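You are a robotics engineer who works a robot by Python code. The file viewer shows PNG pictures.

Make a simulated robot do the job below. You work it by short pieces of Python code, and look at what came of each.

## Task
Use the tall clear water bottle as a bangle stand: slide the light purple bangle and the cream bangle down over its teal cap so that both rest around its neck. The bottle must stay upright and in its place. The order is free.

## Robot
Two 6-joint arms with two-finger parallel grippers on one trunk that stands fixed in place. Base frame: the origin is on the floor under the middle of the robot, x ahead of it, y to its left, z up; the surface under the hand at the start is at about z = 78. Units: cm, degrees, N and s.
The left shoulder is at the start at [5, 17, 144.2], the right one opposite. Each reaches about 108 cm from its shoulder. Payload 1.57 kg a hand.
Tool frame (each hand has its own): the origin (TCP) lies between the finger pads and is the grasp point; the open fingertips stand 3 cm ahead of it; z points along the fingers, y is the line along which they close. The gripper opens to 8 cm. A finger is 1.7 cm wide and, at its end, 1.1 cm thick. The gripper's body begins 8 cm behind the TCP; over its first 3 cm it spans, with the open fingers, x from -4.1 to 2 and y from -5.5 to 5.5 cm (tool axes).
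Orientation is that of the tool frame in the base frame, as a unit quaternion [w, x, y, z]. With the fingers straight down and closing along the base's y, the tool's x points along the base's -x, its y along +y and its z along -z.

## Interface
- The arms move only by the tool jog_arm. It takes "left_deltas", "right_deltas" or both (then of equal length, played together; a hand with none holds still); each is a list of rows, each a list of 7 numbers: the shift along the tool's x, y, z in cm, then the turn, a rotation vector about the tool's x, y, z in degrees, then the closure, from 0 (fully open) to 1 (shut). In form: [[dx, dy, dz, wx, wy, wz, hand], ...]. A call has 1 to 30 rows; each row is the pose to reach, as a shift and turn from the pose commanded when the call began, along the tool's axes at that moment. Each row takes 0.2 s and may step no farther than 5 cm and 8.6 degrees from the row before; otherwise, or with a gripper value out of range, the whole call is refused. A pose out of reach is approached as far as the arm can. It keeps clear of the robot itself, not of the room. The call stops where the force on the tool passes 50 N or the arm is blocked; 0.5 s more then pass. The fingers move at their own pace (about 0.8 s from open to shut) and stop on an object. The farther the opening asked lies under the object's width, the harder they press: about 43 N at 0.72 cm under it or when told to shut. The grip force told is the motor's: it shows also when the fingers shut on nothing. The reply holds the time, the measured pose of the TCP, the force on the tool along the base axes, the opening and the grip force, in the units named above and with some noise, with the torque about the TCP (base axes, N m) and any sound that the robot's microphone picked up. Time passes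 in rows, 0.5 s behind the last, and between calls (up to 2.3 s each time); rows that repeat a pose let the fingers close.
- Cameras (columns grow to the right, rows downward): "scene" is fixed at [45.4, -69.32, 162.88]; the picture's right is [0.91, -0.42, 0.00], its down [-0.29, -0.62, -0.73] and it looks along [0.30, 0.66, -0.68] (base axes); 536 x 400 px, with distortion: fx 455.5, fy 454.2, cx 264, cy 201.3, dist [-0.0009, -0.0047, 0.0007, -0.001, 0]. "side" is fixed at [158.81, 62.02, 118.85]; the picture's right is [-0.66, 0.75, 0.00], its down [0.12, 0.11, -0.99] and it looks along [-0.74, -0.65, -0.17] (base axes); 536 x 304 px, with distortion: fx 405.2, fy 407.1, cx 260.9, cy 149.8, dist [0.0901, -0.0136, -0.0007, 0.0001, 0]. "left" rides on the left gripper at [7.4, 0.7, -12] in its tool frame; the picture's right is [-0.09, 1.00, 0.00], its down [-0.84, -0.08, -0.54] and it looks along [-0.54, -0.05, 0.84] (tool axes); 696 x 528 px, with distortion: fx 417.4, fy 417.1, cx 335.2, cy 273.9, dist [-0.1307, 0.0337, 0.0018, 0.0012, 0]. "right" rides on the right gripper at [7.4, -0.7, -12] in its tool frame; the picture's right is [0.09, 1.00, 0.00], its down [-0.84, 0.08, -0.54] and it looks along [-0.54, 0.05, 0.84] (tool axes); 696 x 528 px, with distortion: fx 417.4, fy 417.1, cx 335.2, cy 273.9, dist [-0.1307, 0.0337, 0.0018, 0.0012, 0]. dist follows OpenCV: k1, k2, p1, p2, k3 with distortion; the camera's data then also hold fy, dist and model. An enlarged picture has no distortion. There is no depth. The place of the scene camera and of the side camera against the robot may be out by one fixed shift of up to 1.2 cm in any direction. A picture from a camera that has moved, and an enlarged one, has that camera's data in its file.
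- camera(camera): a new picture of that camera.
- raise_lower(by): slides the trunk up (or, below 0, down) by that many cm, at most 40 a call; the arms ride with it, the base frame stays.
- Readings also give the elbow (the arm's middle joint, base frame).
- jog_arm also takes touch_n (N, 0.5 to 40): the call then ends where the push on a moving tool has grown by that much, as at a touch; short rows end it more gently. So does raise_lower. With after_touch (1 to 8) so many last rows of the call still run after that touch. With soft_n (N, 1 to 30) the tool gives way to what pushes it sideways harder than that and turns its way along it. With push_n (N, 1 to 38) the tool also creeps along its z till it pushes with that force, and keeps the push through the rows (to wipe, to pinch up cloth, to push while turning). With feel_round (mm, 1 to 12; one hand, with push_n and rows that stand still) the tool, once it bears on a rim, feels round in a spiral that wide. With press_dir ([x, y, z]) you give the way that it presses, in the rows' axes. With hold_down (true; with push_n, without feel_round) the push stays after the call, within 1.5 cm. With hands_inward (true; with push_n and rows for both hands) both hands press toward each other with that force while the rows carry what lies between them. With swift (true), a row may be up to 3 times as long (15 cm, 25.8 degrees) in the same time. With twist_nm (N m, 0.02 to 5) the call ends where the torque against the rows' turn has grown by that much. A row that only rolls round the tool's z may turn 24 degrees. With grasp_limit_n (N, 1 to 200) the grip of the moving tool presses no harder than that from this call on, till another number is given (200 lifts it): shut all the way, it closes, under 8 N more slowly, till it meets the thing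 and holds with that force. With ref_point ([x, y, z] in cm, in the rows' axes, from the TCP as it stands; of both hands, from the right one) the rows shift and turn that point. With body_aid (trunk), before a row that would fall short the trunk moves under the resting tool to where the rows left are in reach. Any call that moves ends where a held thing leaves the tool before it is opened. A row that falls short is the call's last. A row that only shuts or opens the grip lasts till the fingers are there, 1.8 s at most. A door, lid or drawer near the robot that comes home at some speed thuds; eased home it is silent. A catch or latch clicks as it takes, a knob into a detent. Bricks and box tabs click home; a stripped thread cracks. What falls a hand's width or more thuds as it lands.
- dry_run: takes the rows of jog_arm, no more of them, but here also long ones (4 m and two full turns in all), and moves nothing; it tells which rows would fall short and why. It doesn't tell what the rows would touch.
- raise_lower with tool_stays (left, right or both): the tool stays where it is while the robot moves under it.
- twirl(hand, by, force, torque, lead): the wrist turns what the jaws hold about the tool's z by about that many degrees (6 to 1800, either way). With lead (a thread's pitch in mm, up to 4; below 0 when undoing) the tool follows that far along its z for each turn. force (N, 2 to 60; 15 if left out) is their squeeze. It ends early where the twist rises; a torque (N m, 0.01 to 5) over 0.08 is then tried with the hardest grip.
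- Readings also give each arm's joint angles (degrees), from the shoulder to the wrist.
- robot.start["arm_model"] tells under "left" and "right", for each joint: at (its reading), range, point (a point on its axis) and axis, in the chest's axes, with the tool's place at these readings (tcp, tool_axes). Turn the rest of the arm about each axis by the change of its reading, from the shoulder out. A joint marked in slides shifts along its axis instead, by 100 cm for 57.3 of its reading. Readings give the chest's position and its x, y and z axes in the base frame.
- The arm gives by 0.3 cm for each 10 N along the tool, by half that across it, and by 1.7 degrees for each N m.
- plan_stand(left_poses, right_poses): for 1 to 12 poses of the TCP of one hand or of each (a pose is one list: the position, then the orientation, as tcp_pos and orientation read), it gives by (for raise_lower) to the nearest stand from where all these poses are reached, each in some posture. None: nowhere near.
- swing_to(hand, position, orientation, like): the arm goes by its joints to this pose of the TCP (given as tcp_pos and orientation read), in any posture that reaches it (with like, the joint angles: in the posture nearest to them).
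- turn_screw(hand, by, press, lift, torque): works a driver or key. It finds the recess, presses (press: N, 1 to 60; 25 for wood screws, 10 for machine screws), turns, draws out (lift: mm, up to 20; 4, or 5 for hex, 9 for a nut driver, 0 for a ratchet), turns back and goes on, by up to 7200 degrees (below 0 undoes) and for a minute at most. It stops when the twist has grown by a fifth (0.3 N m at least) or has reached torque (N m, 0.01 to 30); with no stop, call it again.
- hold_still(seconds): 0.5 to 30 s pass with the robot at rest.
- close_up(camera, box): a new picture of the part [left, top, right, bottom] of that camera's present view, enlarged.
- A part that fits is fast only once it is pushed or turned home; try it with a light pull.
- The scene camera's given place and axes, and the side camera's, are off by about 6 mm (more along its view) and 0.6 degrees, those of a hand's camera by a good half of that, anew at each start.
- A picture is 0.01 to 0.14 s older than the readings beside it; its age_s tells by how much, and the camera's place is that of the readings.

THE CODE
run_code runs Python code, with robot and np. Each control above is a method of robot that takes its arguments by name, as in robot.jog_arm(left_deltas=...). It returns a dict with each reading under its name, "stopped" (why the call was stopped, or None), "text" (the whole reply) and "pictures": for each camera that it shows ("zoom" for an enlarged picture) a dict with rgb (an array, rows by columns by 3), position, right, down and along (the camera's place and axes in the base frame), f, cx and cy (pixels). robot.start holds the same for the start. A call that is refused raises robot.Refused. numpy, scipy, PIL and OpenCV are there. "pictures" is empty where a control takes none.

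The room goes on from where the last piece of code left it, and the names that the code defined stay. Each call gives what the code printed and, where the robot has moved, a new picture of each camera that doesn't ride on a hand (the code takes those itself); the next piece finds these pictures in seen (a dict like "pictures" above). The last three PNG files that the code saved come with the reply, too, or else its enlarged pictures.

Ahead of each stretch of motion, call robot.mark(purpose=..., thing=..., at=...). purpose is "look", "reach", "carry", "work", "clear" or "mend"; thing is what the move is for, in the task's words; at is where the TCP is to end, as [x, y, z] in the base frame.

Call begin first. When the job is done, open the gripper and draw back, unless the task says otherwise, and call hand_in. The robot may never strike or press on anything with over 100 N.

Request:
begin()

```text
The code runs in /workdir/runs/start0.
time_s: 0.0
left_tcp_pos: [79.39, 17.02, 122.0]
left_orientation: [-0.001, 0.001, 1.0, 0.0]
left_force: [-0.3, 0.2, -0.3]
left_ft_torque: [0.03, -0.03, 0.0]
left_finger_gap: 8.01
left_finger_force: 0.1
left_joint angles: [0.0, 0.0, 8.9, 10.7, 0.0, -90.0, 0.0]
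left_elbow: [69.13, 17.15, 144.35]
right_tcp_pos: [48.51, -40.48, 121.98]
right_orientation: [-0.001, -0.001, 1.0, 0.0]
right_force: [0.0, -0.3, -0.4]
right_ft_torque: [0.0, -0.01, 0.03]
right_finger_gap: 8.0
right_finger_force: 0.0
right_joint angles: [28.4, 0.0, 3.1, 2.2, 0.0, -90.0, -28.4]
right_elbow: [39.59, -35.66, 144.21]
trunk travel left (down, up): [-94.7, 2.3]
chest position: [0.24, -0.03, 144.03]
chest axes: [[1.0, 0.0002, -0.0013], [-0.0002, 1.0, 0.0004], [0.0013, -0.0004, 1.0]]
at 0 s; pictures: scene, side
```

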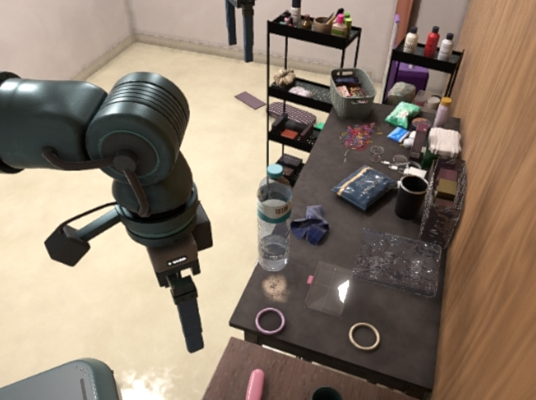

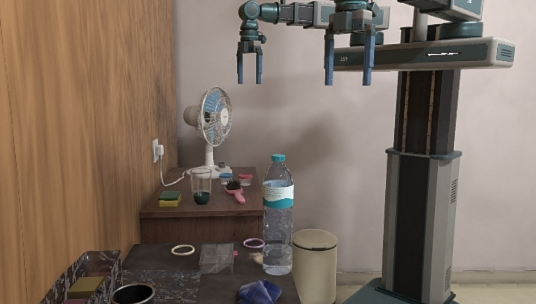

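```python
import json
from PIL import Image
print(robot.start.keys())
print(robot.start['arm_model'])
for k,p in robot.start['pictures'].items():
    print(k,{a:b for a,b in p.items() if a!='rgb'})
z1=robot.close_up(camera='scene',box=[220,260,400,380])
z2=robot.close_up(camera='side',box=[160,210,320,300])
z3=robot.close_up(camera='side',box=[220,140,340,290])
for z in (z1,z2,z3):
    print({a:b for a,b in z['pictures']['zoom'].items() if a!='rgb'}, z['pictures']['zoom']['rgb'].shape)
```

```text
dict_keys(['stopped', 'text', 'time_s', 'left_tcp_pos', 'left_orientation', 'left_force', 'left_ft_torque', 'left_finger_gap', 'left_finger_force', 'left_joint angles', 'left_elbow', 'right_tcp_pos', 'right_orientation', 'right_force', 'right_ft_torque', 'right_finger_gap', 'right_finger_force', 'right_joint angles', 'right_elbow', 'trunk travel left (down, up)', 'chest position', 'chest axes', 'pictures', 'arm_model'])
{'left': {'at': [0.0, 0.0, 8.86, 10.73, 0.0, -89.98, 0.0], 'range': [[-107.0, 107.0], [0.0, 0.0], [0.0, 14.0], [0.0, 14.0], [-164.0, 164.0], [-115.0, 115.0], [-172.0, 172.0]], 'point': [[4.82, 17.05, -10.93], [4.81, 17.05, 0.07], [48.28, 17.05, 0.13], [69.01, 17.05, 0.16], [69.01, 17.05, 0.16], [79.01, 17.05, 0.17], [79.02, 17.05, -6.33]], 'axis': [[-0.0013, 0.0004, 1.0], [0.0, 0.0, 0.0], [1.0, 0.0, 0.0014], [1.0, 0.0, 0.0014], [-1.0, 0.0, -0.0014], [0.0, -1.0, 0.0003], [-0.0016, 0.0003, 1.0]], 'slides': [False, False, True, True, False, False, False], 'tcp': [79.05, 17.04, -21.83], 'tool_axes': [[-1.0, 0.0, -0.0016], [0.0, 1.0, -0.0003], [0.0016, -0.0003, -1.0]]}, 'right': {'at': [28.4, 0.01, 3.06, 2.23, 0.01, -89.99, -28.41], 'range': [[-107.0, 107.0], [0.0, 0.0], [0.0, 14.0], [0.0, 14.0], [-164.0, 164.0], [-115.0, 115.0], [-172.0, 172.0]], 'point': [[4.82, -16.95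, -10.92], [4.81, -16.95, 0.08], [34.13, -32.81, 0.13], [39.31, -35.61, 0.14], [39.31, -35.61, 0.14], [48.11, -40.37, 0.15], [48.12, -40.37, -6.35]], 'axis': [[0.0013, -0.0004, -1.0], [0.0, 0.0, 0.0], [0.8796, -0.4757, 0.0014], [0.8796, -0.4757, 0.0014], [0.8796, -0.4757, 0.0014], [-0.4757, -0.8796, -0.0004], [0.0016, -0.0004, -1.0]], 'slides': [False, False, True, True, False, False, False], 'tcp': [48.14, -40.37, -21.85], 'tool_axes': [[-1.0, -0.0001, -0.0016], [-0.0001, 1.0, -0.0004], [0.0016, -0.0004, -1.0]]}}
scene {'position': array([ 45.4 , -69.32, 162.88]), 'right': array([ 0.9088, -0.4171,  0.    ]), 'down': array([-0.2853, -0.6216, -0.7295]), 'along': array([ 0.3043,  0.663 , -0.684 ]), 'f': 455.5, 'cx': 264.0, 'cy': 201.3, 'fy': 454.2, 'dist': array([-0.0009, -0.0047,  0.0007, -0.001 ,  0.    ]), 'model': 'radial', 'age_s': 0.079}
right {'position': array([ 41.22, -41.26, 134.01]), 'right': array([-9.310e-02,  9.956e-01,  7.000e-04]), 'down': array([0.837 , 0.0779, 0.5417]), 'along': array([ 0.5393,  0.0511, -0.8405]), 'f': 417.4, 'cx': 335.2, 'cy': 273.9, 'fy': 417.1, 'dist': array([-0.1307,  0.0337,  0.0018,  0.0012,  0.    ]), 'model': 'radial', 'age_s': 0.097}
left {'position': array([ 71.8 ,  17.72, 134.06]), 'right': array([9.300e-02, 9.957e-01, 4.000e-04]), 'down': array([ 0.8371, -0.0785,  0.5414]), 'along': array([ 0.5391, -0.05  , -0.8408]), 'f': 417.4, 'cx': 335.2, 'cy': 273.9, 'fy': 417.1, 'dist': array([-0.1307,  0.0337,  0.0018,  0.0012,  0.    ]), 'model': 'radial', 'age_s': 0.096}
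side {'position': array([158.81,  62.02, 118.85]), 'right': array([-0.6604,  0.7509,  0.    ]), 'down': array([ 0.1247,  0.1097, -0.9861]), 'along': array([-0.7405, -0.6512, -0.1661]), 'f': 405.2, 'cx': 260.9, 'cy': 149.8, 'fy': 407.1, 'dist': array([ 0.0901, -0.0136, -0.0007,  0.0001,  0.    ]), 'model': 'radial', 'age_s': 0.083}
{'position': array([ 45.4 , -69.32, 162.88]), 'right': array([ 0.9088, -0.4171,  0.    ]), 'down': array([-0.2853, -0.6216, -0.7295]), 'along': array([ 0.3043,  0.663 , -0.684 ]), 'f': 1355.2, 'cx': 130.6, 'cy': -156.5, 'age_s': 0.079} (396, 536, 3)
{'position': array([158.81,  62.02, 118.85]), 'right': array([-0.6604,  0.7509,  0.    ]), 'down': array([ 0.1247,  0.1097, -0.9861]), 'along': array([-0.7405, -0.6512, -0.1661]), 'f': 1365.5, 'cx': 337.5, 'cy': -196.4, 'age_s': 0.083} (306, 536, 3)
{'position': array([158.81,  62.02, 118.85]), 'right': array([-0.6604,  0.7509,  0.    ]), 'down': array([ 0.1247,  0.1097, -0.9861]), 'along': array([-0.7405, -0.6512, -0.1661]), 'f': 838.9, 'cx': 228.6, 'cy': 20.1, 'age_s': 0.083} (306, 536, 3)
at 0 s; pictures: 002_zoom.png, 003_zoom.png, 004_zoom.png
```

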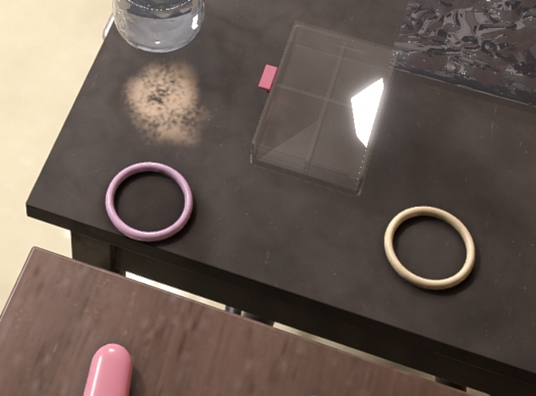

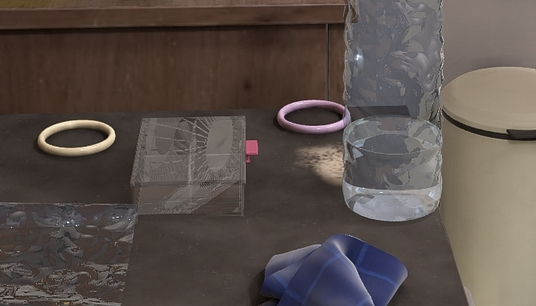

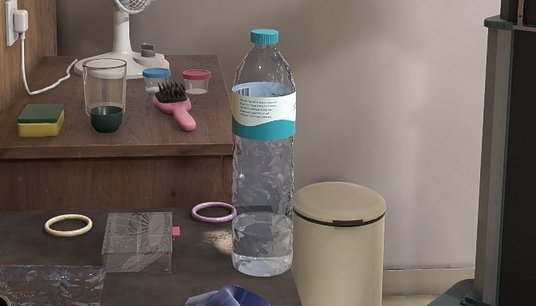

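```python
import cv2
def save(p,name,s=1):
    im=Image.fromarray(p['rgb'])
    if s!=1: im=im.resize((int(im.width*s),int(im.height*s)),Image.LANCZOS)
    im.save(name)
L0=robot.camera(camera='left')['pictures']['left']
R0=robot.camera(camera='right')['pictures']['right']
save(L0,'L0.png');save(R0,'R0.png')
z4=robot.close_up(camera='scene',box=[220,155,330,280])
save(z4['pictures']['zoom'],'z4.png')
```

```text
at 0 s; pictures: L0.png, R0.png, z4.png
```

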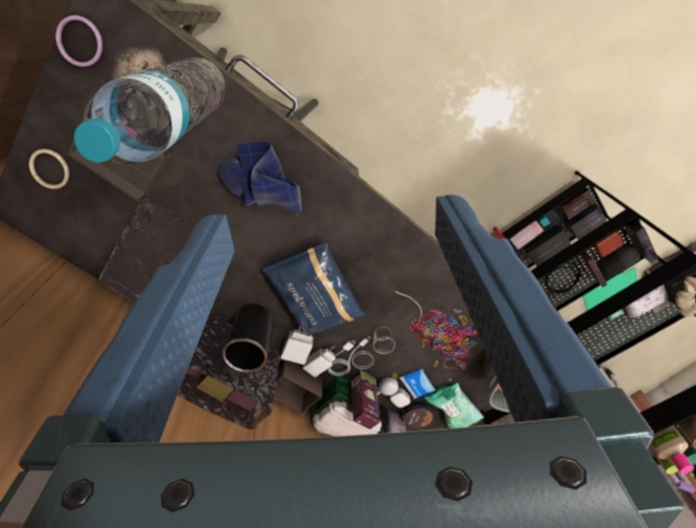

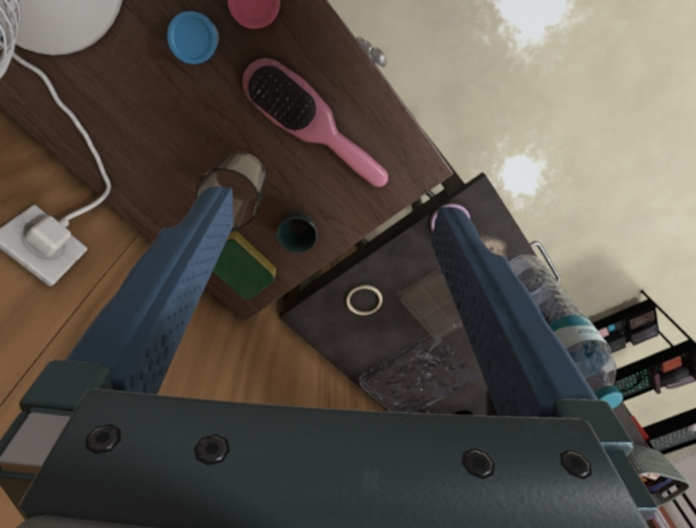

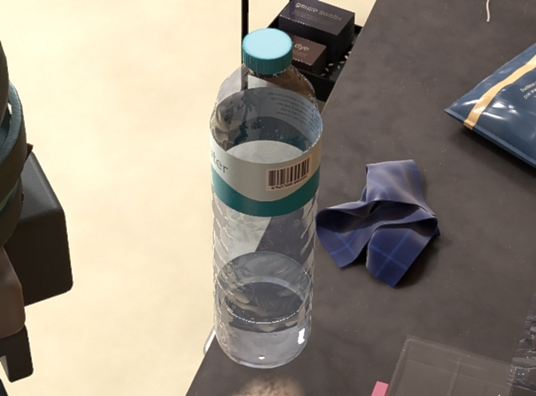

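```python
def ray(p,u,v):
    fx=p['f'];fy=p.get('fy',fx)
    if 'dist' in p:
        K=np.array([[fx,0,p['cx']],[0,fy,p['cy']],[0,0,1]])
        x,y=cv2.undistortPointsIter(np.array([[[u,v]]],float),K,np.array(p['dist']),None,None,(3,50,1e-9))[0,0]
    else: x=(u-p['cx'])/fx;y=(v-p['cy'])/fy
    d=x*np.array(p['right'])+y*np.array(p['down'])+np.array(p['along'])
    return np.array(p['position']),d/np.linalg.norm(d)
def proj(p,X):
    X=np.atleast_2d(X).astype(float)-p['position']
    c=np.stack([X@p['right'],X@p['down'],X@p['along']],1)
    fx=p['f'];fy=p.get('fy',fx)
    K=np.array([[fx,0,p['cx']],[0,fy,p['cy']],[0,0,1]])
    return cv2.projectPoints(c,np.zeros(3),np.zeros(3),K,np.array(p.get('dist',np.zeros(5))))[0][:,0]
def tri(rs):
    A=np.zeros((3,3));b=np.zeros(3)
    for o,d in rs:
        M=np.eye(3)-np.outer(d,d);A+=M;b+=M@o
    X=np.linalg.solve(A,b)
    return X,[round(float(np.linalg.norm(np.cross(X-o,d))),2) for o,d in rs]
def onz(p,u,v,z):
    o,d=ray(p,u,v);return o+d*(z-o[2])/d[2]
Z=lambda z:z['pictures']['zoom']
print('purple',tri([ray(Z(z1),149.5,201),ray(Z(z2),314,116),ray(L0,78.5,41)]))
print('cream',tri([ray(Z(z1),430,248),ray(Z(z2),77,137.5),ray(L0,49,169),ray(R0,364,300)]))
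print('cap',tri([ray(Z(z4),267,44),ray(Z(z3),264.5,32),ray(L0,95,141)]))
a=robot.close_up(camera='left',box=[0,0,240,210])
b=robot.close_up(camera='right',box=[320,180,520,340])
c=robot.close_up(camera='side',box=[245,145,311,195])
```

```text
purple (array([ 70.47040989, -18.12122591,  70.46051704]), [0.77, 0.87, 0.99])
cream (array([ 87.88853531, -30.88459987,  70.23692345]), [1.14, 0.7, 0.77, 0.58])
cap (array([ 78.68789623,  -2.20450185, 100.94517688]), [0.89, 0.89, 0.69])
at 0 s; pictures: 008_zoom.png, 009_zoom.png, 010_zoom.png
```

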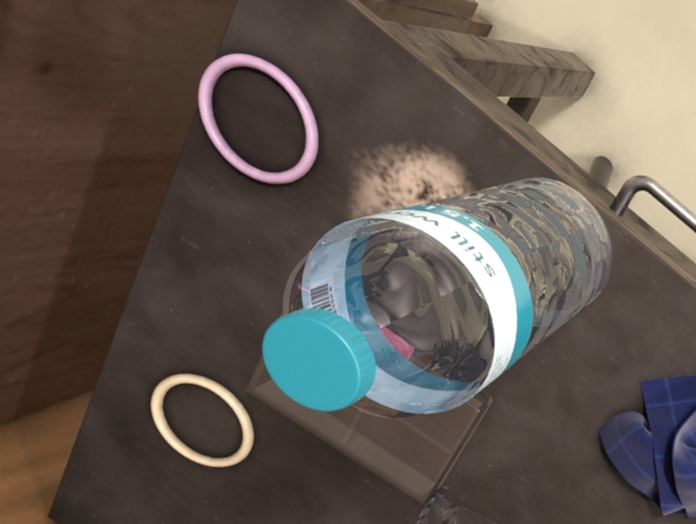

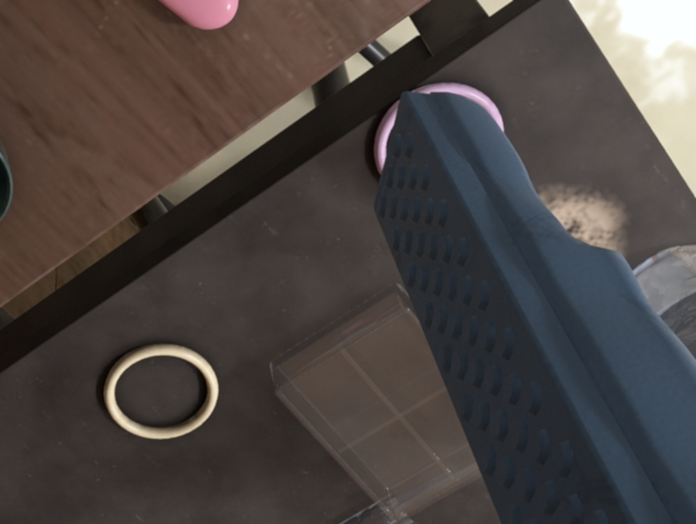

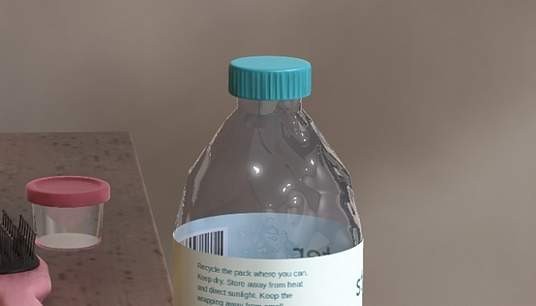

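```python
np.set_printoptions(precision=2,suppress=True)
S0=robot.start['pictures']['scene'];D0=robot.start['pictures']['side']
print('table edge from left cam',[onz(L0,u,v,69.8)[:2] for u,v in [(128,0),(230,78),(355,175),(435,240)]])
print('table scene',[onz(S0,u,v,69.8)[:2] for u,v in [(229,322),(432,389),(330,108),(300,170)]])
print('table right',[onz(R0,u,v,69.8)[:2] for u,v in [(484,173),(280,317)]])
print('chest right',[onz(R0,u,v,78)[:2] for u,v in [(452,173),(246,320),(325,0)]])
print('chest scene',[onz(S0,u,v,78)[:2] for u,v in [(232,337),(207,400)]])
print('glass',onz(R0,297,233,78),onz(R0,235,170,78),'brush',onz(R0,378,178,79),'fan base',onz(R0,65,0,80))
print('cloth',onz(L0,260,178,72),'pads',onz(L0,312,288,72),'cup',onz(L0,245,353,82))
for dz in (2,5,10,20,45):
    r=robot.dry_run(right_deltas=[[0,0,dz,0,0,0,0]])
    print(dz,r['text'])
print(robot.plan_stand(right_poses=[[87.9,-30.9,73,0,0,1,0],[70.5,-18.1,73,0,0,1,0]]))
print(robot.plan_stand(right_poses=[[87.9,-30.9,73,0,0,1,0]],left_poses=[[70.5,-18.1,73,0,0,1,0]]))
save(S0,'S0.png',2);save(D0,'D0.png',2)
```

```text
table edge from left cam [array([ 65.75, -10.27]), array([77.89,  1.84]), array([94.53, 18.8 ]), array([107.58,  31.98])]
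table scene [array([ 62.24, -13.12]), array([ 94.71, -45.53]), array([131.64,  57.97]), array([103.54,  29.51])]
table right [array([ 60.82, -15.22]), array([ 93.48, -47.24])]
chest right [array([ 58.84, -23.12]), array([ 88.05, -52.36]), array([ 39.26, -42.63])]
chest scene [array([ 60.03, -21.63]), array([ 51.  , -31.79])]
glass [ 70.39 -44.27  78.  ] [ 61.25 -53.4   78.  ] brush [ 60.32 -33.52  79.  ] fan base [ 40.81 -72.98  80.  ]
cloth [92.79  4.02 72.  ] pads [114.22   9.57  72.  ] cup [119.76  -2.24  82.  ]
2 right hand would fall short: row 1 (row 1: the arm can't take that pose from this posture; short by 2.0 cm and 0.0 degrees; no clear posture reaches the last pose from here; with body_aid the robot looks for a place from which the rows are in reach)
5 right hand would fall short: row 1 (row 1: the arm can't take that pose from this posture; short by 4.9 cm and 0.0 degrees; the last pose is in reach with the trunk moved by -5.0 cm; with body_aid the robot looks for a place from which the rows are in reach)
10 right hand would fall short: row 1 (row 1: the arm can't take that pose from this posture; short by 9.9 cm and 0.0 degrees; the last pose is in reach with the trunk moved by -10.0 cm; with body_aid the robot looks for a place from which the rows are in reach)
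20 right hand would fall short: row 1 (row 1: the arm can't take that pose from this posture; short by 19.9 cm and 0.0 degrees; the last pose is in reach with the trunk moved by -20.0 cm; with body_aid the robot looks for a place from which the rows are in reach)
45 right hand would fall short: row 1 (row 1: the arm can't take that pose from this posture; short by 44.9 cm and 0.0 degrees; the last pose is in reach with the trunk moved by -45.0 cm; with body_aid the robot looks for a place from which the rows are in reach)
{'stopped': None, 'text': 'by: None', 'by': None, 'pictures': {}}
{'stopped': None, 'text': 'by: None', 'by': None, 'pictures': {}}
at 0 s; pictures: scene, side, S0.png, D0.png
```

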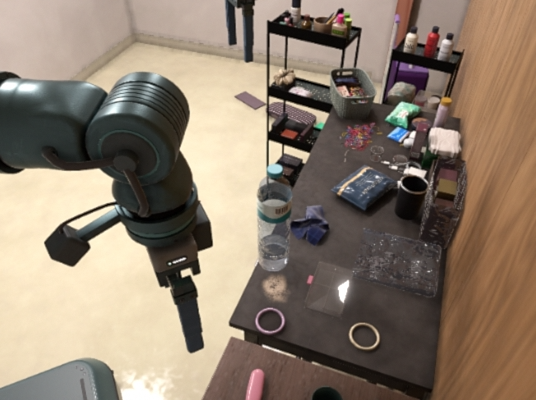

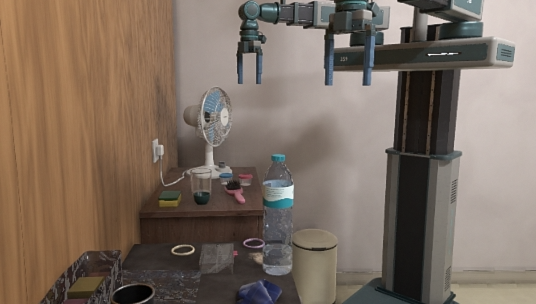

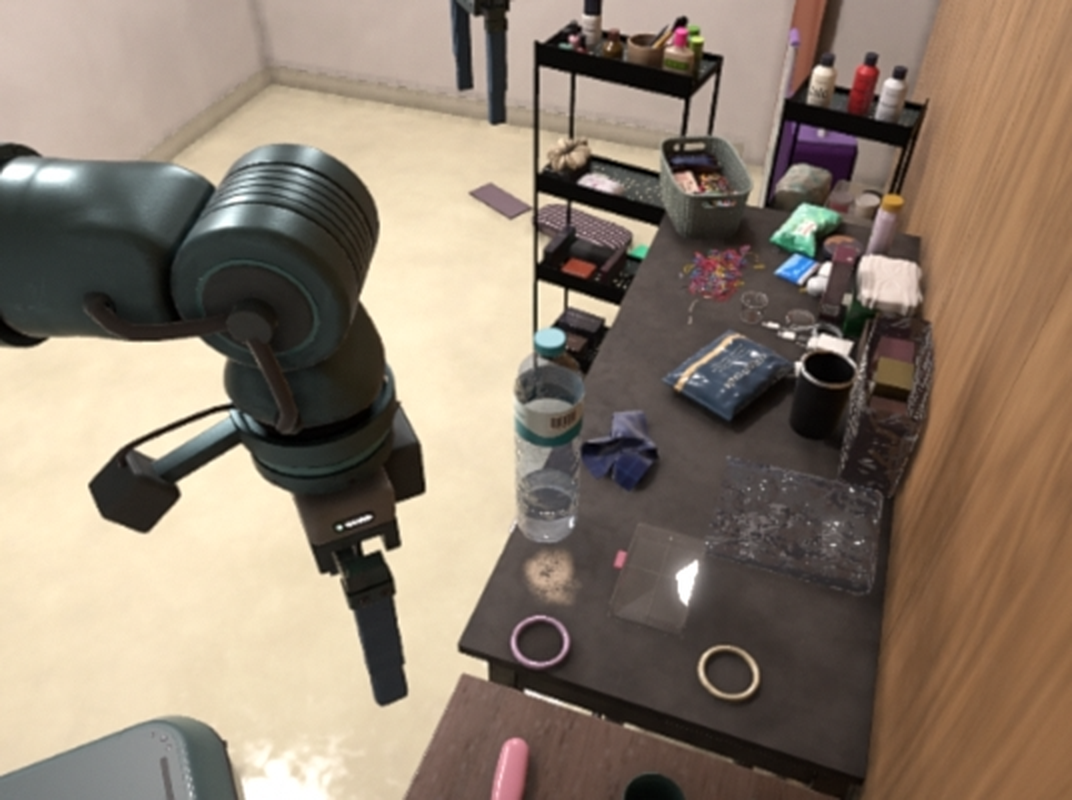

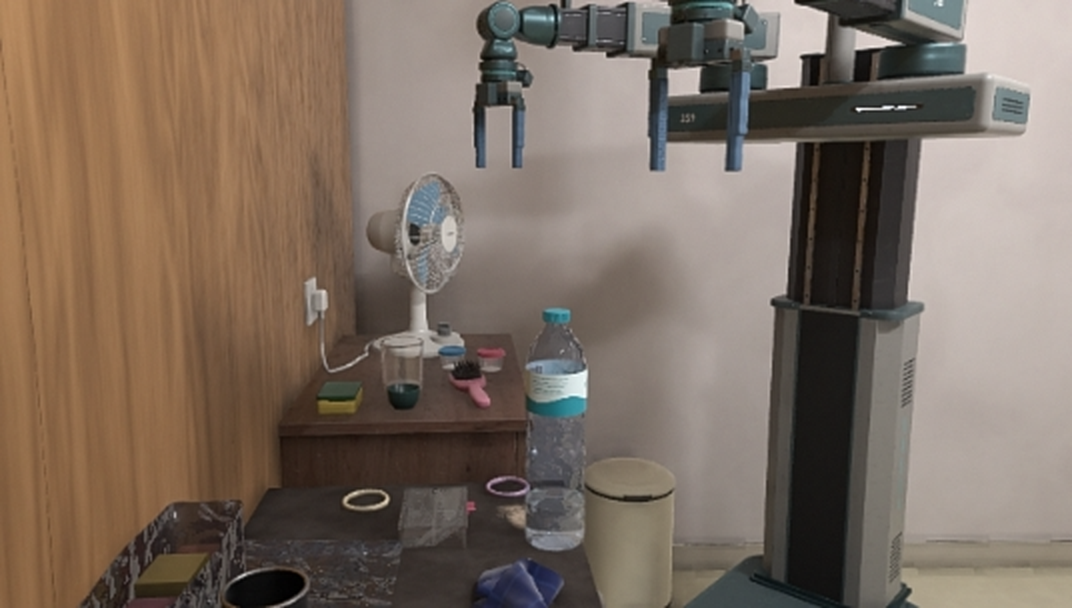

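```python
print('platform corner',[onz(S0,112,368,z) for z in (126,132)])
print('chest corner',tri([ray(S0,232,337),ray(R0,452,173)]), tri([ray(D0,139.5,212.5),ray(R0,246,320)]))
print('table corner',tri([ray(S0,229,322),ray(R0,484,173)]), tri([ray(S0,432,389),ray(R0,280,317),ray(D0,134,244.5)]))
print('box',[onz(Z(z1),u,v,z) for u,v,z in [(360,195,69.8),(252,160,69.8),(296,23,73),(395,48,73)]])
print('fan',tri([ray(D0,209,173),ray(R0,65,0)]))
print(robot.plan_stand(right_poses=[[87.9,-30.9,85,0,0,1,0],[70.5,-18.1,85,0,0,1,0]]))
from scipy.spatial.transform import Rotation as Rot
def Rq(q): return Rot.from_quat([q[1],q[2],q[3],q[0]]).as_matrix()
RD=np.diag([-1.,1,-1])
p0=np.array(robot.start['right_tcp_pos'])
rows=[list(RD.T@(np.array([x,y,p0[2]])-p0))+[0,0,0,0] for x,y in [(70.5,-18.1),(78.7,-2.2),(87.9,-30.9),(78.7,-2.2)]]
print(robot.dry_run(right_deltas=rows)['text'])
for nm,P in (('scene',S0),('side',D0)):
    print(nm,proj(P,[[48.51,-40.48-4.5,119],[48.51,-40.48+4.5,119],[79.39,17.02-4.5,119],[79.39,17.02+4.5,119]]))
f1=robot.close_up(camera='scene',box=[160,290,240,360])
f2=robot.close_up(camera='scene',box=[200,0,290,70])
f3=robot.close_up(camera='side',box=[225,20,385,100])
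for f in (f1,f2,f3):print(proj(Z(f),[[48.51,-40.48-4.5,119],[48.51,-40.48+4.5,119],[79.39,17.02-4.5,119],[79.39,17.02+4.5,119]]))
```

```text
platform corner [array([ 41.4 , -47.07, 126.  ]), array([ 42.05, -50.69, 132.  ])]
chest corner (array([ 59.02, -23.21,  79.81]), [0.82, 0.82]) (array([ 88.85, -52.46,  76.75]), [0.23, 0.23])
table corner (array([ 60.77, -15.85,  73.03]), [1.05, 1.05]) (array([ 94.49, -46.42,  69.33]), [1.03, 1.01, 0.2])
box [array([ 86.35, -23.36,  69.8 ]), array([ 80.16, -16.98,  69.8 ]), array([88.86, -8.32, 73.  ]), array([ 95.04, -14.1 ,  73.  ])]
fan (array([ 40.55, -73.56,  78.42]), [0.39, 0.39])
{'stopped': None, 'text': 'by: None', 'by': None, 'pictures': {}}
right hand would fall short: row 3, 4 (row 3: the arm can't take that pose from this posture; short by 9.7 cm and 0.0 degrees; another posture of the arm reaches the last pose; with body_aid the robot looks for a place from which the rows are in reach)
scene [[193.05 355.67]
 [168.8  290.39]
 [248.34  64.3 ]
 [232.27  47.19]]
side [[240.75  80.61]
 [258.82  80.61]
 [329.29  80.17]
 [366.69  79.87]]
[[  228.68   371.05]
 [   91.83     2.  ]
 [  540.26 -1277.25]
 [  449.58 -1374.17]]
[[ -24.02 2005.9 ]
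 [-160.39 1638.14]
 [ 286.46  363.36]
 [ 196.1   266.79]]
[[ 52.91 219.95]
 [113.78 219.89]
 [350.61 219.04]
 [475.07 218.89]]
at 0 s; pictures: scene, side, 021_zoom.png, 022_zoom.png, 023_zoom.png
```

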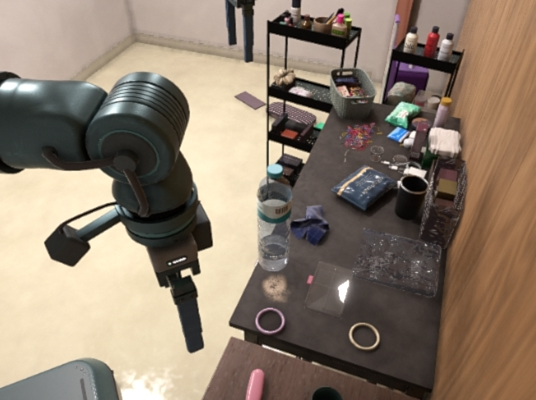

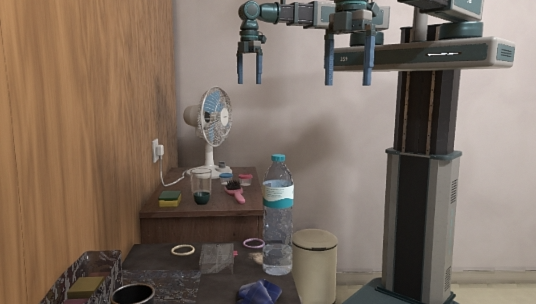

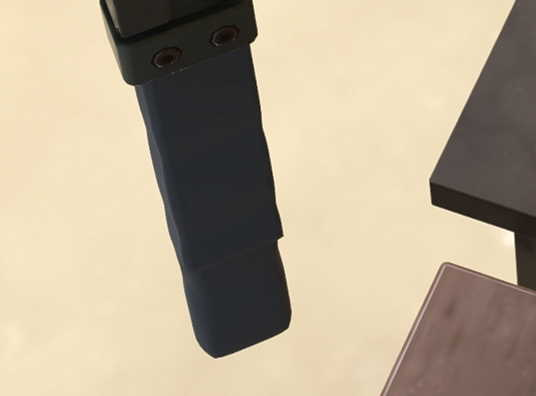

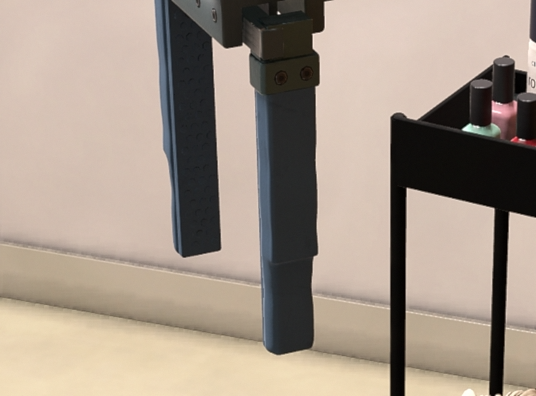

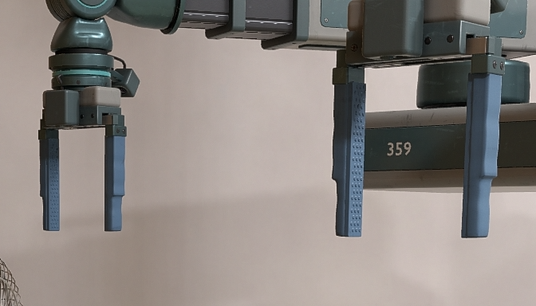

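```python
def dr(pts,hand='right',p0=None):
    p0=np.array(robot.start[hand+'_tcp_pos']) if p0 is None else p0
    rows=[list(RD.T@(np.array([x,y,p0[2]])-p0))+[0,0,0,0] for x,y in pts]
    print(hand,pts,robot.dry_run(**{hand+'_deltas':rows})['text'])
dr([(87.9,-30.9)])
dr([(84,-30.9)])
dr([(80,-30.9)])
dr([(76,-30.9)])
dr([(70.5,-18.1)])
dr([(78.7,-2.2)])
dr([(87.9,-30.9),(78.7,-2.2)])
dr([(85,17)],'left')
dr([(90,17)],'left')
dr([(95,17)],'left')
for z in (120,100,85,73):
    print(z,robot.plan_stand(right_poses=[[70.5,-18.1,z,0,0,1,0]])['by'],robot.plan_stand(right_poses=[[87.9,-30.9,z,0,0,1,0]])['by'])
```

```text
right [(87.9, -30.9)] every row is in reach
right [(84, -30.9)] every row is in reach
right [(80, -30.9)] every row is in reach
right [(76, -30.9)] every row is in reach
right [(70.5, -18.1)] every row is in reach
right [(78.7, -2.2)] every row is in reach
right [(87.9, -30.9), (78.7, -2.2)] right hand would fall short: row 2 (row 2: the arm can't take that pose from this posture; short by 1.1 cm and 0.0 degrees; another posture of the arm reaches the last pose; with body_aid the robot looks for a place from which the rows are in reach)
left [(85, 17)] every row is in reach
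left [(90, 17)] every row is in reach
left [(95, 17)] left hand would fall short: row 1 (row 1: joint 2, 3 at its end (1 is at the shoulder); short by 2.6 cm and 0.0 degrees; no clear posture reaches the last pose from here; with body_aid the robot looks for a place from which the rows are in reach)
120 None None
100 None None
85 None None
73 None None
at 0 s; pictures: scene, side
```

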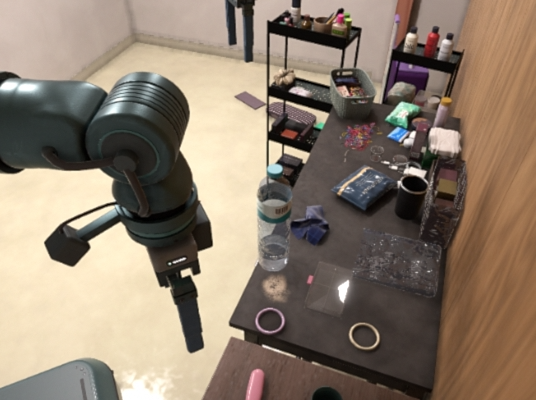

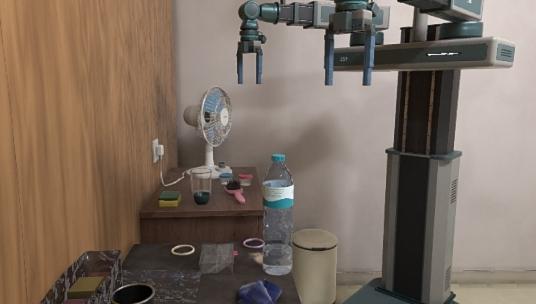

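```python
def interp(pts,step=4):
    out=[]
    for a,b in zip(pts[:-1],pts[1:]):
        a=np.array(a,float);b=np.array(b,float);n=int(np.ceil(np.linalg.norm(b-a)/step))
        out+=[a+(b-a)*(i+1)/n for i in range(n)]
    return out
pr=np.array(robot.start['right_tcp_pos']);pl=np.array(robot.start['left_tcp_pos'])
def rws(pts,p): return [list(RD.T@(np.array([x,y,p[2]])-p))+[0,0,0,0] for x,y in pts]
P=interp([pr[:2],(70.5,-18.1),(78.7,-2.2),(87.9,-30.9),(78.7,-2.2)],4.5)
print(len(P),robot.dry_run(right_deltas=rws(P,pr))['text'])
P=[(70.5,-18.1),(78.7,-2.2),(87.9,-30.9),(78.7,-2.2)]
print(robot.dry_run(right_deltas=rws(P,pr),left_deltas=rws([(65,30)]*4,pl))['text'])
dr([(87.9,-30.9),(78.7,-8)])
dr([(70.5,-18.1),(87.9,-30.9)])
dr([(78.7,-2.2),(78.7,0),(78.7,2),(78.7,4),(78.7,6)])
```

```text
25 right hand would fall short: row 16, 25 (row 16: the arm can't take that pose from this posture; short by 1.1 cm and 0.0 degrees; another posture of the arm reaches the last pose; with body_aid the robot looks for a place from which the rows are in reach)
right hand would fall short: row 3, 4 (row 3: the arm can't take that pose from this posture; short by 9.7 cm and 0.0 degrees; another posture of the arm reaches the last pose; with body_aid the robot looks for a place from which the rows are in reach)
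right [(87.9, -30.9), (78.7, -8)] every row is in reach
right [(70.5, -18.1), (87.9, -30.9)] every row is in reach
right [(78.7, -2.2), (78.7, 0), (78.7, 2), (78.7, 4), (78.7, 6)] every row is in reach
at 0 s; pictures: scene, side
```

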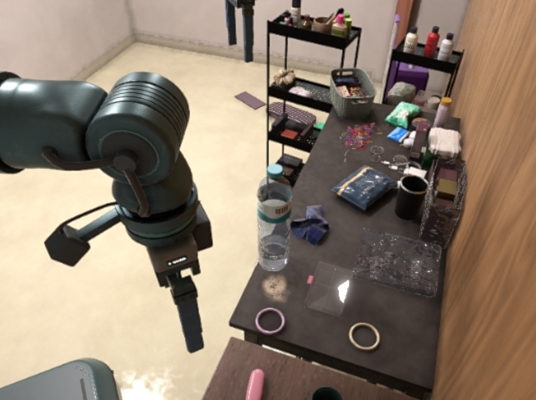

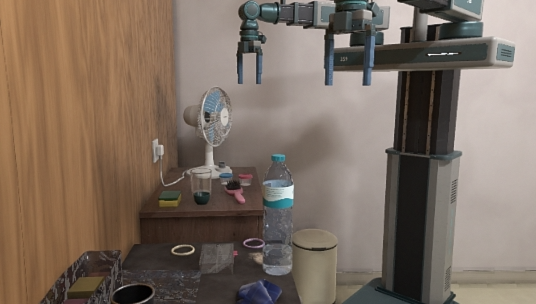

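```python
from scipy.optimize import least_squares
obs={ # name: list of (cam, pic, u, v)
'purple':[('scene',Z(z1),149.5,201),('side',Z(z2),314,116),('left',Z(a),258.5,118.5)],
'cream':[('scene',Z(z1),430,248),('side',Z(z2),77,137.5),('left',Z(a),202,420),('right',Z(b),161.5,391.5)],
'cap':[('scene',Z(z4),267,44),('side',Z(c),270,63),('left',Z(a),313,363)],
'tc1':[('scene',Z(z1),26,203),('right',R0,484,173)],
'cc1':[('scene',Z(z1),33,247),('right',R0,452,173)],
'brush':[('scene',Z(z1),111,362),('right',R0,378,177),('side',Z(z3),188,124)],
}
known=[([48.51,-40.48-4.5,119],'scene',Z(f1),243,330),([79.39,12.5,119],'scene',Z(f2),288,347),([79.39,21.5,119],'scene',Z(f2),198,250),
([48.51,-45,119],'side',Z(f3),51,231),([48.51,-36,119],'side',Z(f3),113,231),([79.39,12.5,119],'side',Z(f3),348,237),([79.39,21.5,119],'side',Z(f3),474,237)]
cams=['scene','side','left','right'];names=list(obs)
def adj(p,d):
    R=Rot.from_rotvec(np.radians(d[3:])).as_matrix();q=dict(p)
    q['position']=p['position']+d[:3]
    for k in('right','down','along'):q[k]=R@p[k]
    return q
def ang(p,u,v,X):
    o,d=ray(p,u,v);w=X-o;w/=np.linalg.norm(w);return np.degrees(np.cross(d,w))
def res(x):
    D=dict(zip(cams,x[:24].reshape(4,6)));Xs=dict(zip(names,x[24:].reshape(-1,3)));r=[]
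    for n in names:
        for cm,p,u,v in obs[n]: r+=list(ang(adj(p,D[cm]),u,v,Xs[n])/(0.06 if n in('purple','cream','cap') else 0.2))
    for X,cm,p,u,v in known: r+=list(ang(adj(p,D[cm]),u,v,np.array(X,float))/np.degrees(0.2/np.linalg.norm(X-p['position'])))
    for cm in cams:
        s=(0.7,0.45) if cm in('scene','side') else (0.25,0.3)
        r+=list(D[cm][:3]/s[0])+list(D[cm][3:]/s[1])
    return np.array(r)
x0=np.r_[np.zeros(24),np.concatenate([tri([ray(p,u,v) for _,p,u,v in obs[n]])[0] for n in names])]
s=least_squares(res,x0);print(s.cost)
CD=dict(zip(cams,s.x[:24].reshape(4,6)));print(CD);print(dict(zip(names,s.x[24:].reshape(-1,3))))
P=interp([(78.7,-2.2),(87.9,-30.9),(78.7,-2.2)],2.5)
print(len(P),robot.dry_run(right_deltas=rws([(78.7,-2.2)]+P,pr))['text'])
```

```text
4.986139640510835
{'scene': array([-0.34, -0.63,  0.4 , -0.32,  0.27, -0.03]), 'side': array([-0.2 , -0.12,  0.81, -0.02,  0.21, -0.04]), 'left': array([ 0.18,  0.  , -0.06,  0.1 , -0.09,  0.11]), 'right': array([ 0.12,  0.13,  0.05,  0.22, -0.15, -0.05])}
{'purple': array([ 70.06, -18.55,  70.61]), 'cream': array([ 87.64, -31.08,  70.65]), 'cap': array([ 78.45,  -2.47, 101.27]), 'tc1': array([ 61.02, -15.07,  70.75]), 'cc1': array([ 59.05, -22.88,  78.48]), 'brush': array([ 60.4 , -33.2 ,  79.39])}
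26 every row is in reach
at 0 s; pictures: scene, side
```

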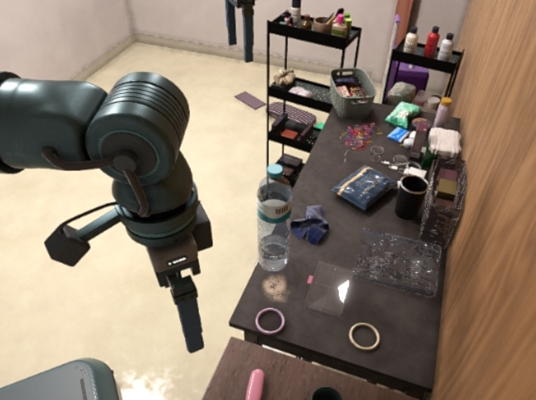

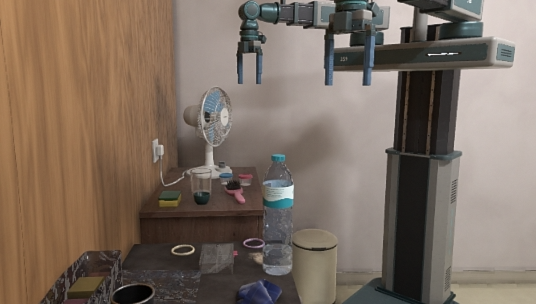

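```python
state={'r':robot.start}
def show(r):
    state['r']=r
    print(r['stopped'],{k:r[k] for k in ('time_s','right_tcp_pos','right_orientation','right_force','right_finger_gap','right_finger_force','left_tcp_pos','left_force')})
    for l in r['text'].split('\n'):
        if 'sound' in l.lower() or 'heard' in l.lower(): print(l)
def rows_to(xy,grip,yaw=0,vmax=3.0,nmin=2):
    r=state['r'];p=np.array(r['right_tcp_pos']);R=Rq(r['right_orientation'])
    d=R.T@np.array([xy[0]-p[0],xy[1]-p[1],0])
    n=max(nmin,int(np.ceil(np.linalg.norm(d)*1.5/vmax)),int(np.ceil(abs(yaw)*1.5/8)))
    t=np.arange(1,n+1)/n;s=3*t**2-2*t**3
    return [[float(v) for v in list(d*k)+[0,0,-yaw*k,grip]] for k in s]
rows=rows_to((70.06,-18.55),0)
t=robot.dry_run(right_deltas=rows)['text'];print(t)
if 'every row' in t:
    robot.mark(purpose='reach',thing='light purple bangle',at=[70.06,-18.55,73.4])
    show(robot.jog_arm(right_deltas=rows))
    R1=robot.camera(camera='right')['pictures']['right'];save(R1,'R1.png')
    print(proj(R1,[[70.06,-18.55,70.6],[87.64,-31.08,70.65],[78.45,-2.47,101.27]]))
```

```text
every row is in reach
None {'time_s': 3.9, 'right_tcp_pos': [69.93, -18.69, 121.93], 'right_orientation': [-0.001, -0.001, 1.0, 0.0], 'right_force': [-0.3, 0.4, -0.5], 'right_finger_gap': 8.0, 'right_finger_force': 0.1, 'left_tcp_pos': [79.42, 17.06, 121.98], 'left_force': [-0.5, -0.2, -0.1]}
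[[335.69  77.15]
 [247.82 185.55]
 [503.91 239.51]]
at 4 s; pictures: scene, side, R1.png
```

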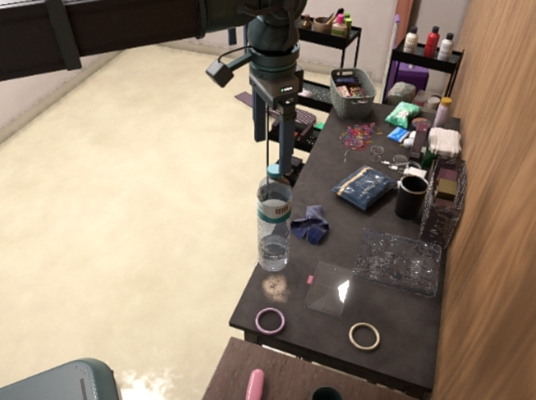

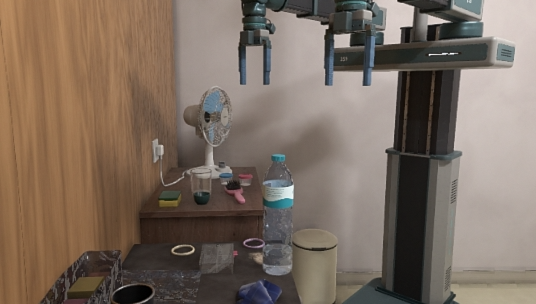

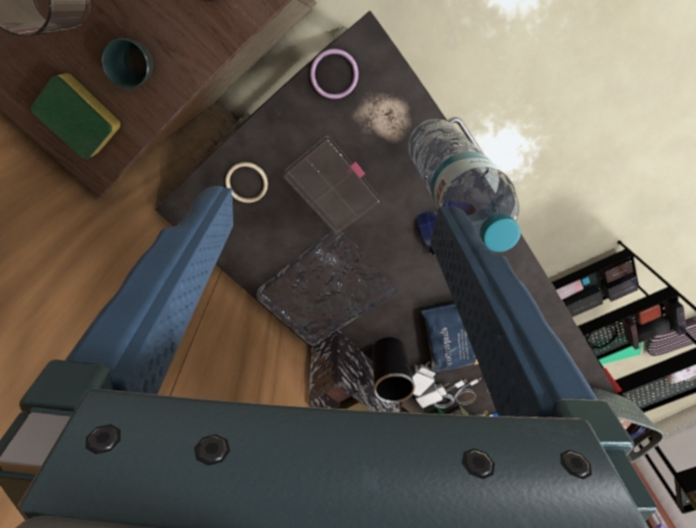

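```python
g1=Z(robot.close_up(camera='right',box=[285,35,385,111]))
g2=Z(robot.close_up(camera='right',box=[197,145,297,221]))
g3=Z(robot.close_up(camera='right',box=[450,195,550,271]))
show(robot.raise_lower(by=-40))
R2=robot.camera(camera='right')['pictures']['right'];save(R2,'R2.png')
save(g3,'g3.png')
L2=robot.camera(camera='left')['pictures']['left'];save(L2,'L2.png')
print(proj(R2,[[70.06,-18.55,70.6],[87.64,-31.08,70.65]]))
```

```text
None {'time_s': 8.7, 'right_tcp_pos': [70.05, -18.63, 81.98], 'right_orientation': [-0.001, -0.001, 1.0, 0.0], 'right_force': [-0.1, 0.8, 1.0], 'right_finger_gap': 8.0, 'right_finger_force': 0.0, 'left_tcp_pos': [79.29, 17.1, 81.89], 'left_force': [-0.5, -0.3, -0.4]}
[[333.05 163.81]
 [158.63 366.77]]
at 9 s; pictures: scene, side, R2.png, g3.png, L2.png
```

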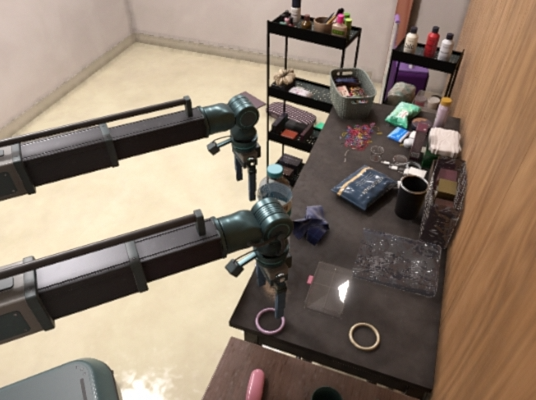

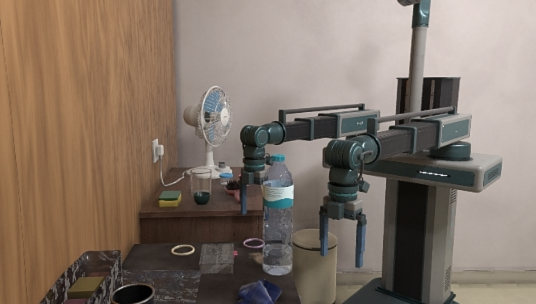

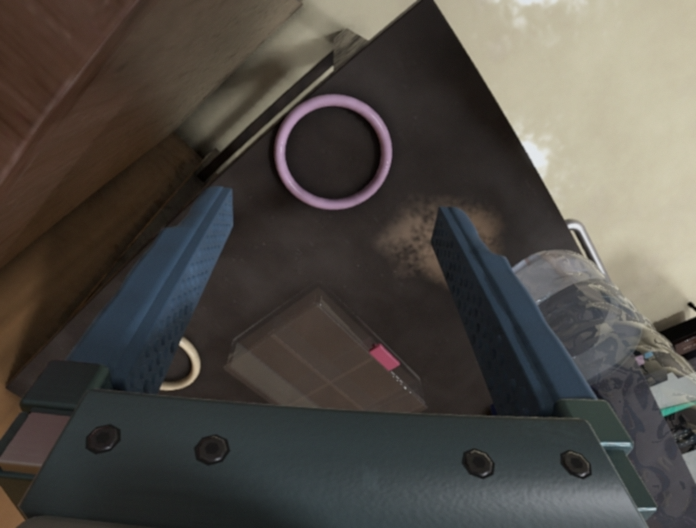

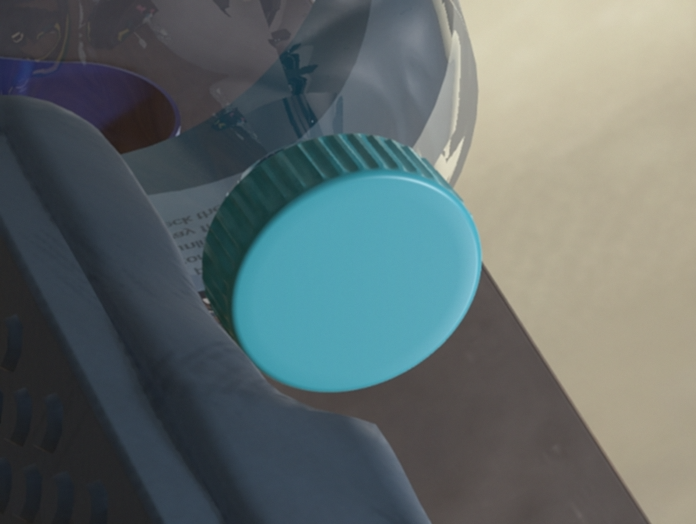

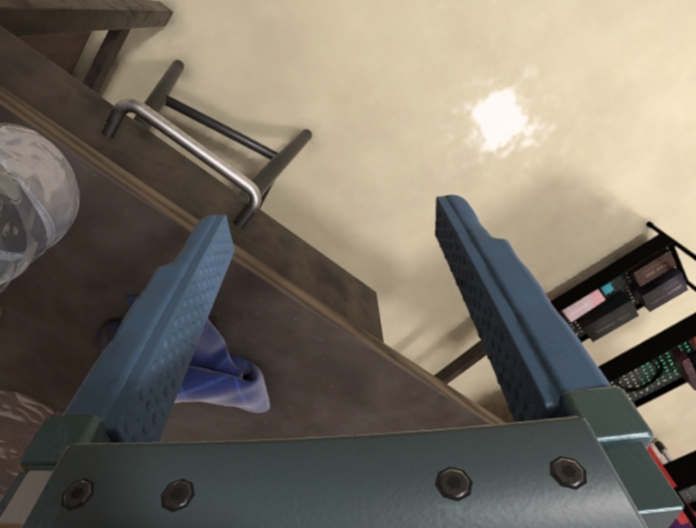

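```python
h1=Z(robot.close_up(camera='right',box=[244,84,424,220]))
hf=Z(robot.close_up(camera='right',box=[190,110,490,338]))
r=state['r'];Ptcp=np.array(r['right_tcp_pos']);Rt=Rq(r['right_orientation'])
tips=np.array([[.85,-4,3],[-.85,-4,3],[.85,4,3],[-.85,4,3]])
print(proj(hf,Ptcp+tips@Rt.T))
hl=Z(robot.close_up(camera='right',box=[170,170,270,246]))
hr=Z(robot.close_up(camera='right',box=[400,190,500,266]))
print(proj(hl,Ptcp+tips@Rt.T),proj(hr,Ptcp+tips@Rt.T))
print(Rt.T@(hf['position']-Ptcp),hl['position'],hr['position'],h1['position'],R2['position'])
save(h1,'h1.png');save(hl,'hl.png');save(hr,'hr.png')
```

```text
[[ 99.79 214.91]
 [104.37 301.47]
 [554.63 252.6 ]
 [535.01 335.23]]
[[ 420.07  221.48]
 [ 433.69  478.95]
 [1773.09  333.57]
 [1714.74  579.39]] [[-1147.87    83.62]
 [-1134.08   344.25]
 [  221.71   197.09]
 [  162.64   445.91]]
[  7.5   -0.47 -12.01] [ 62.57 -19.11  94.  ] [ 62.57 -19.11  94.  ] [ 62.57 -19.11  94.  ] [ 62.57 -19.11  94.  ]
at 9 s; pictures: h1.png, hl.png, hr.png
```

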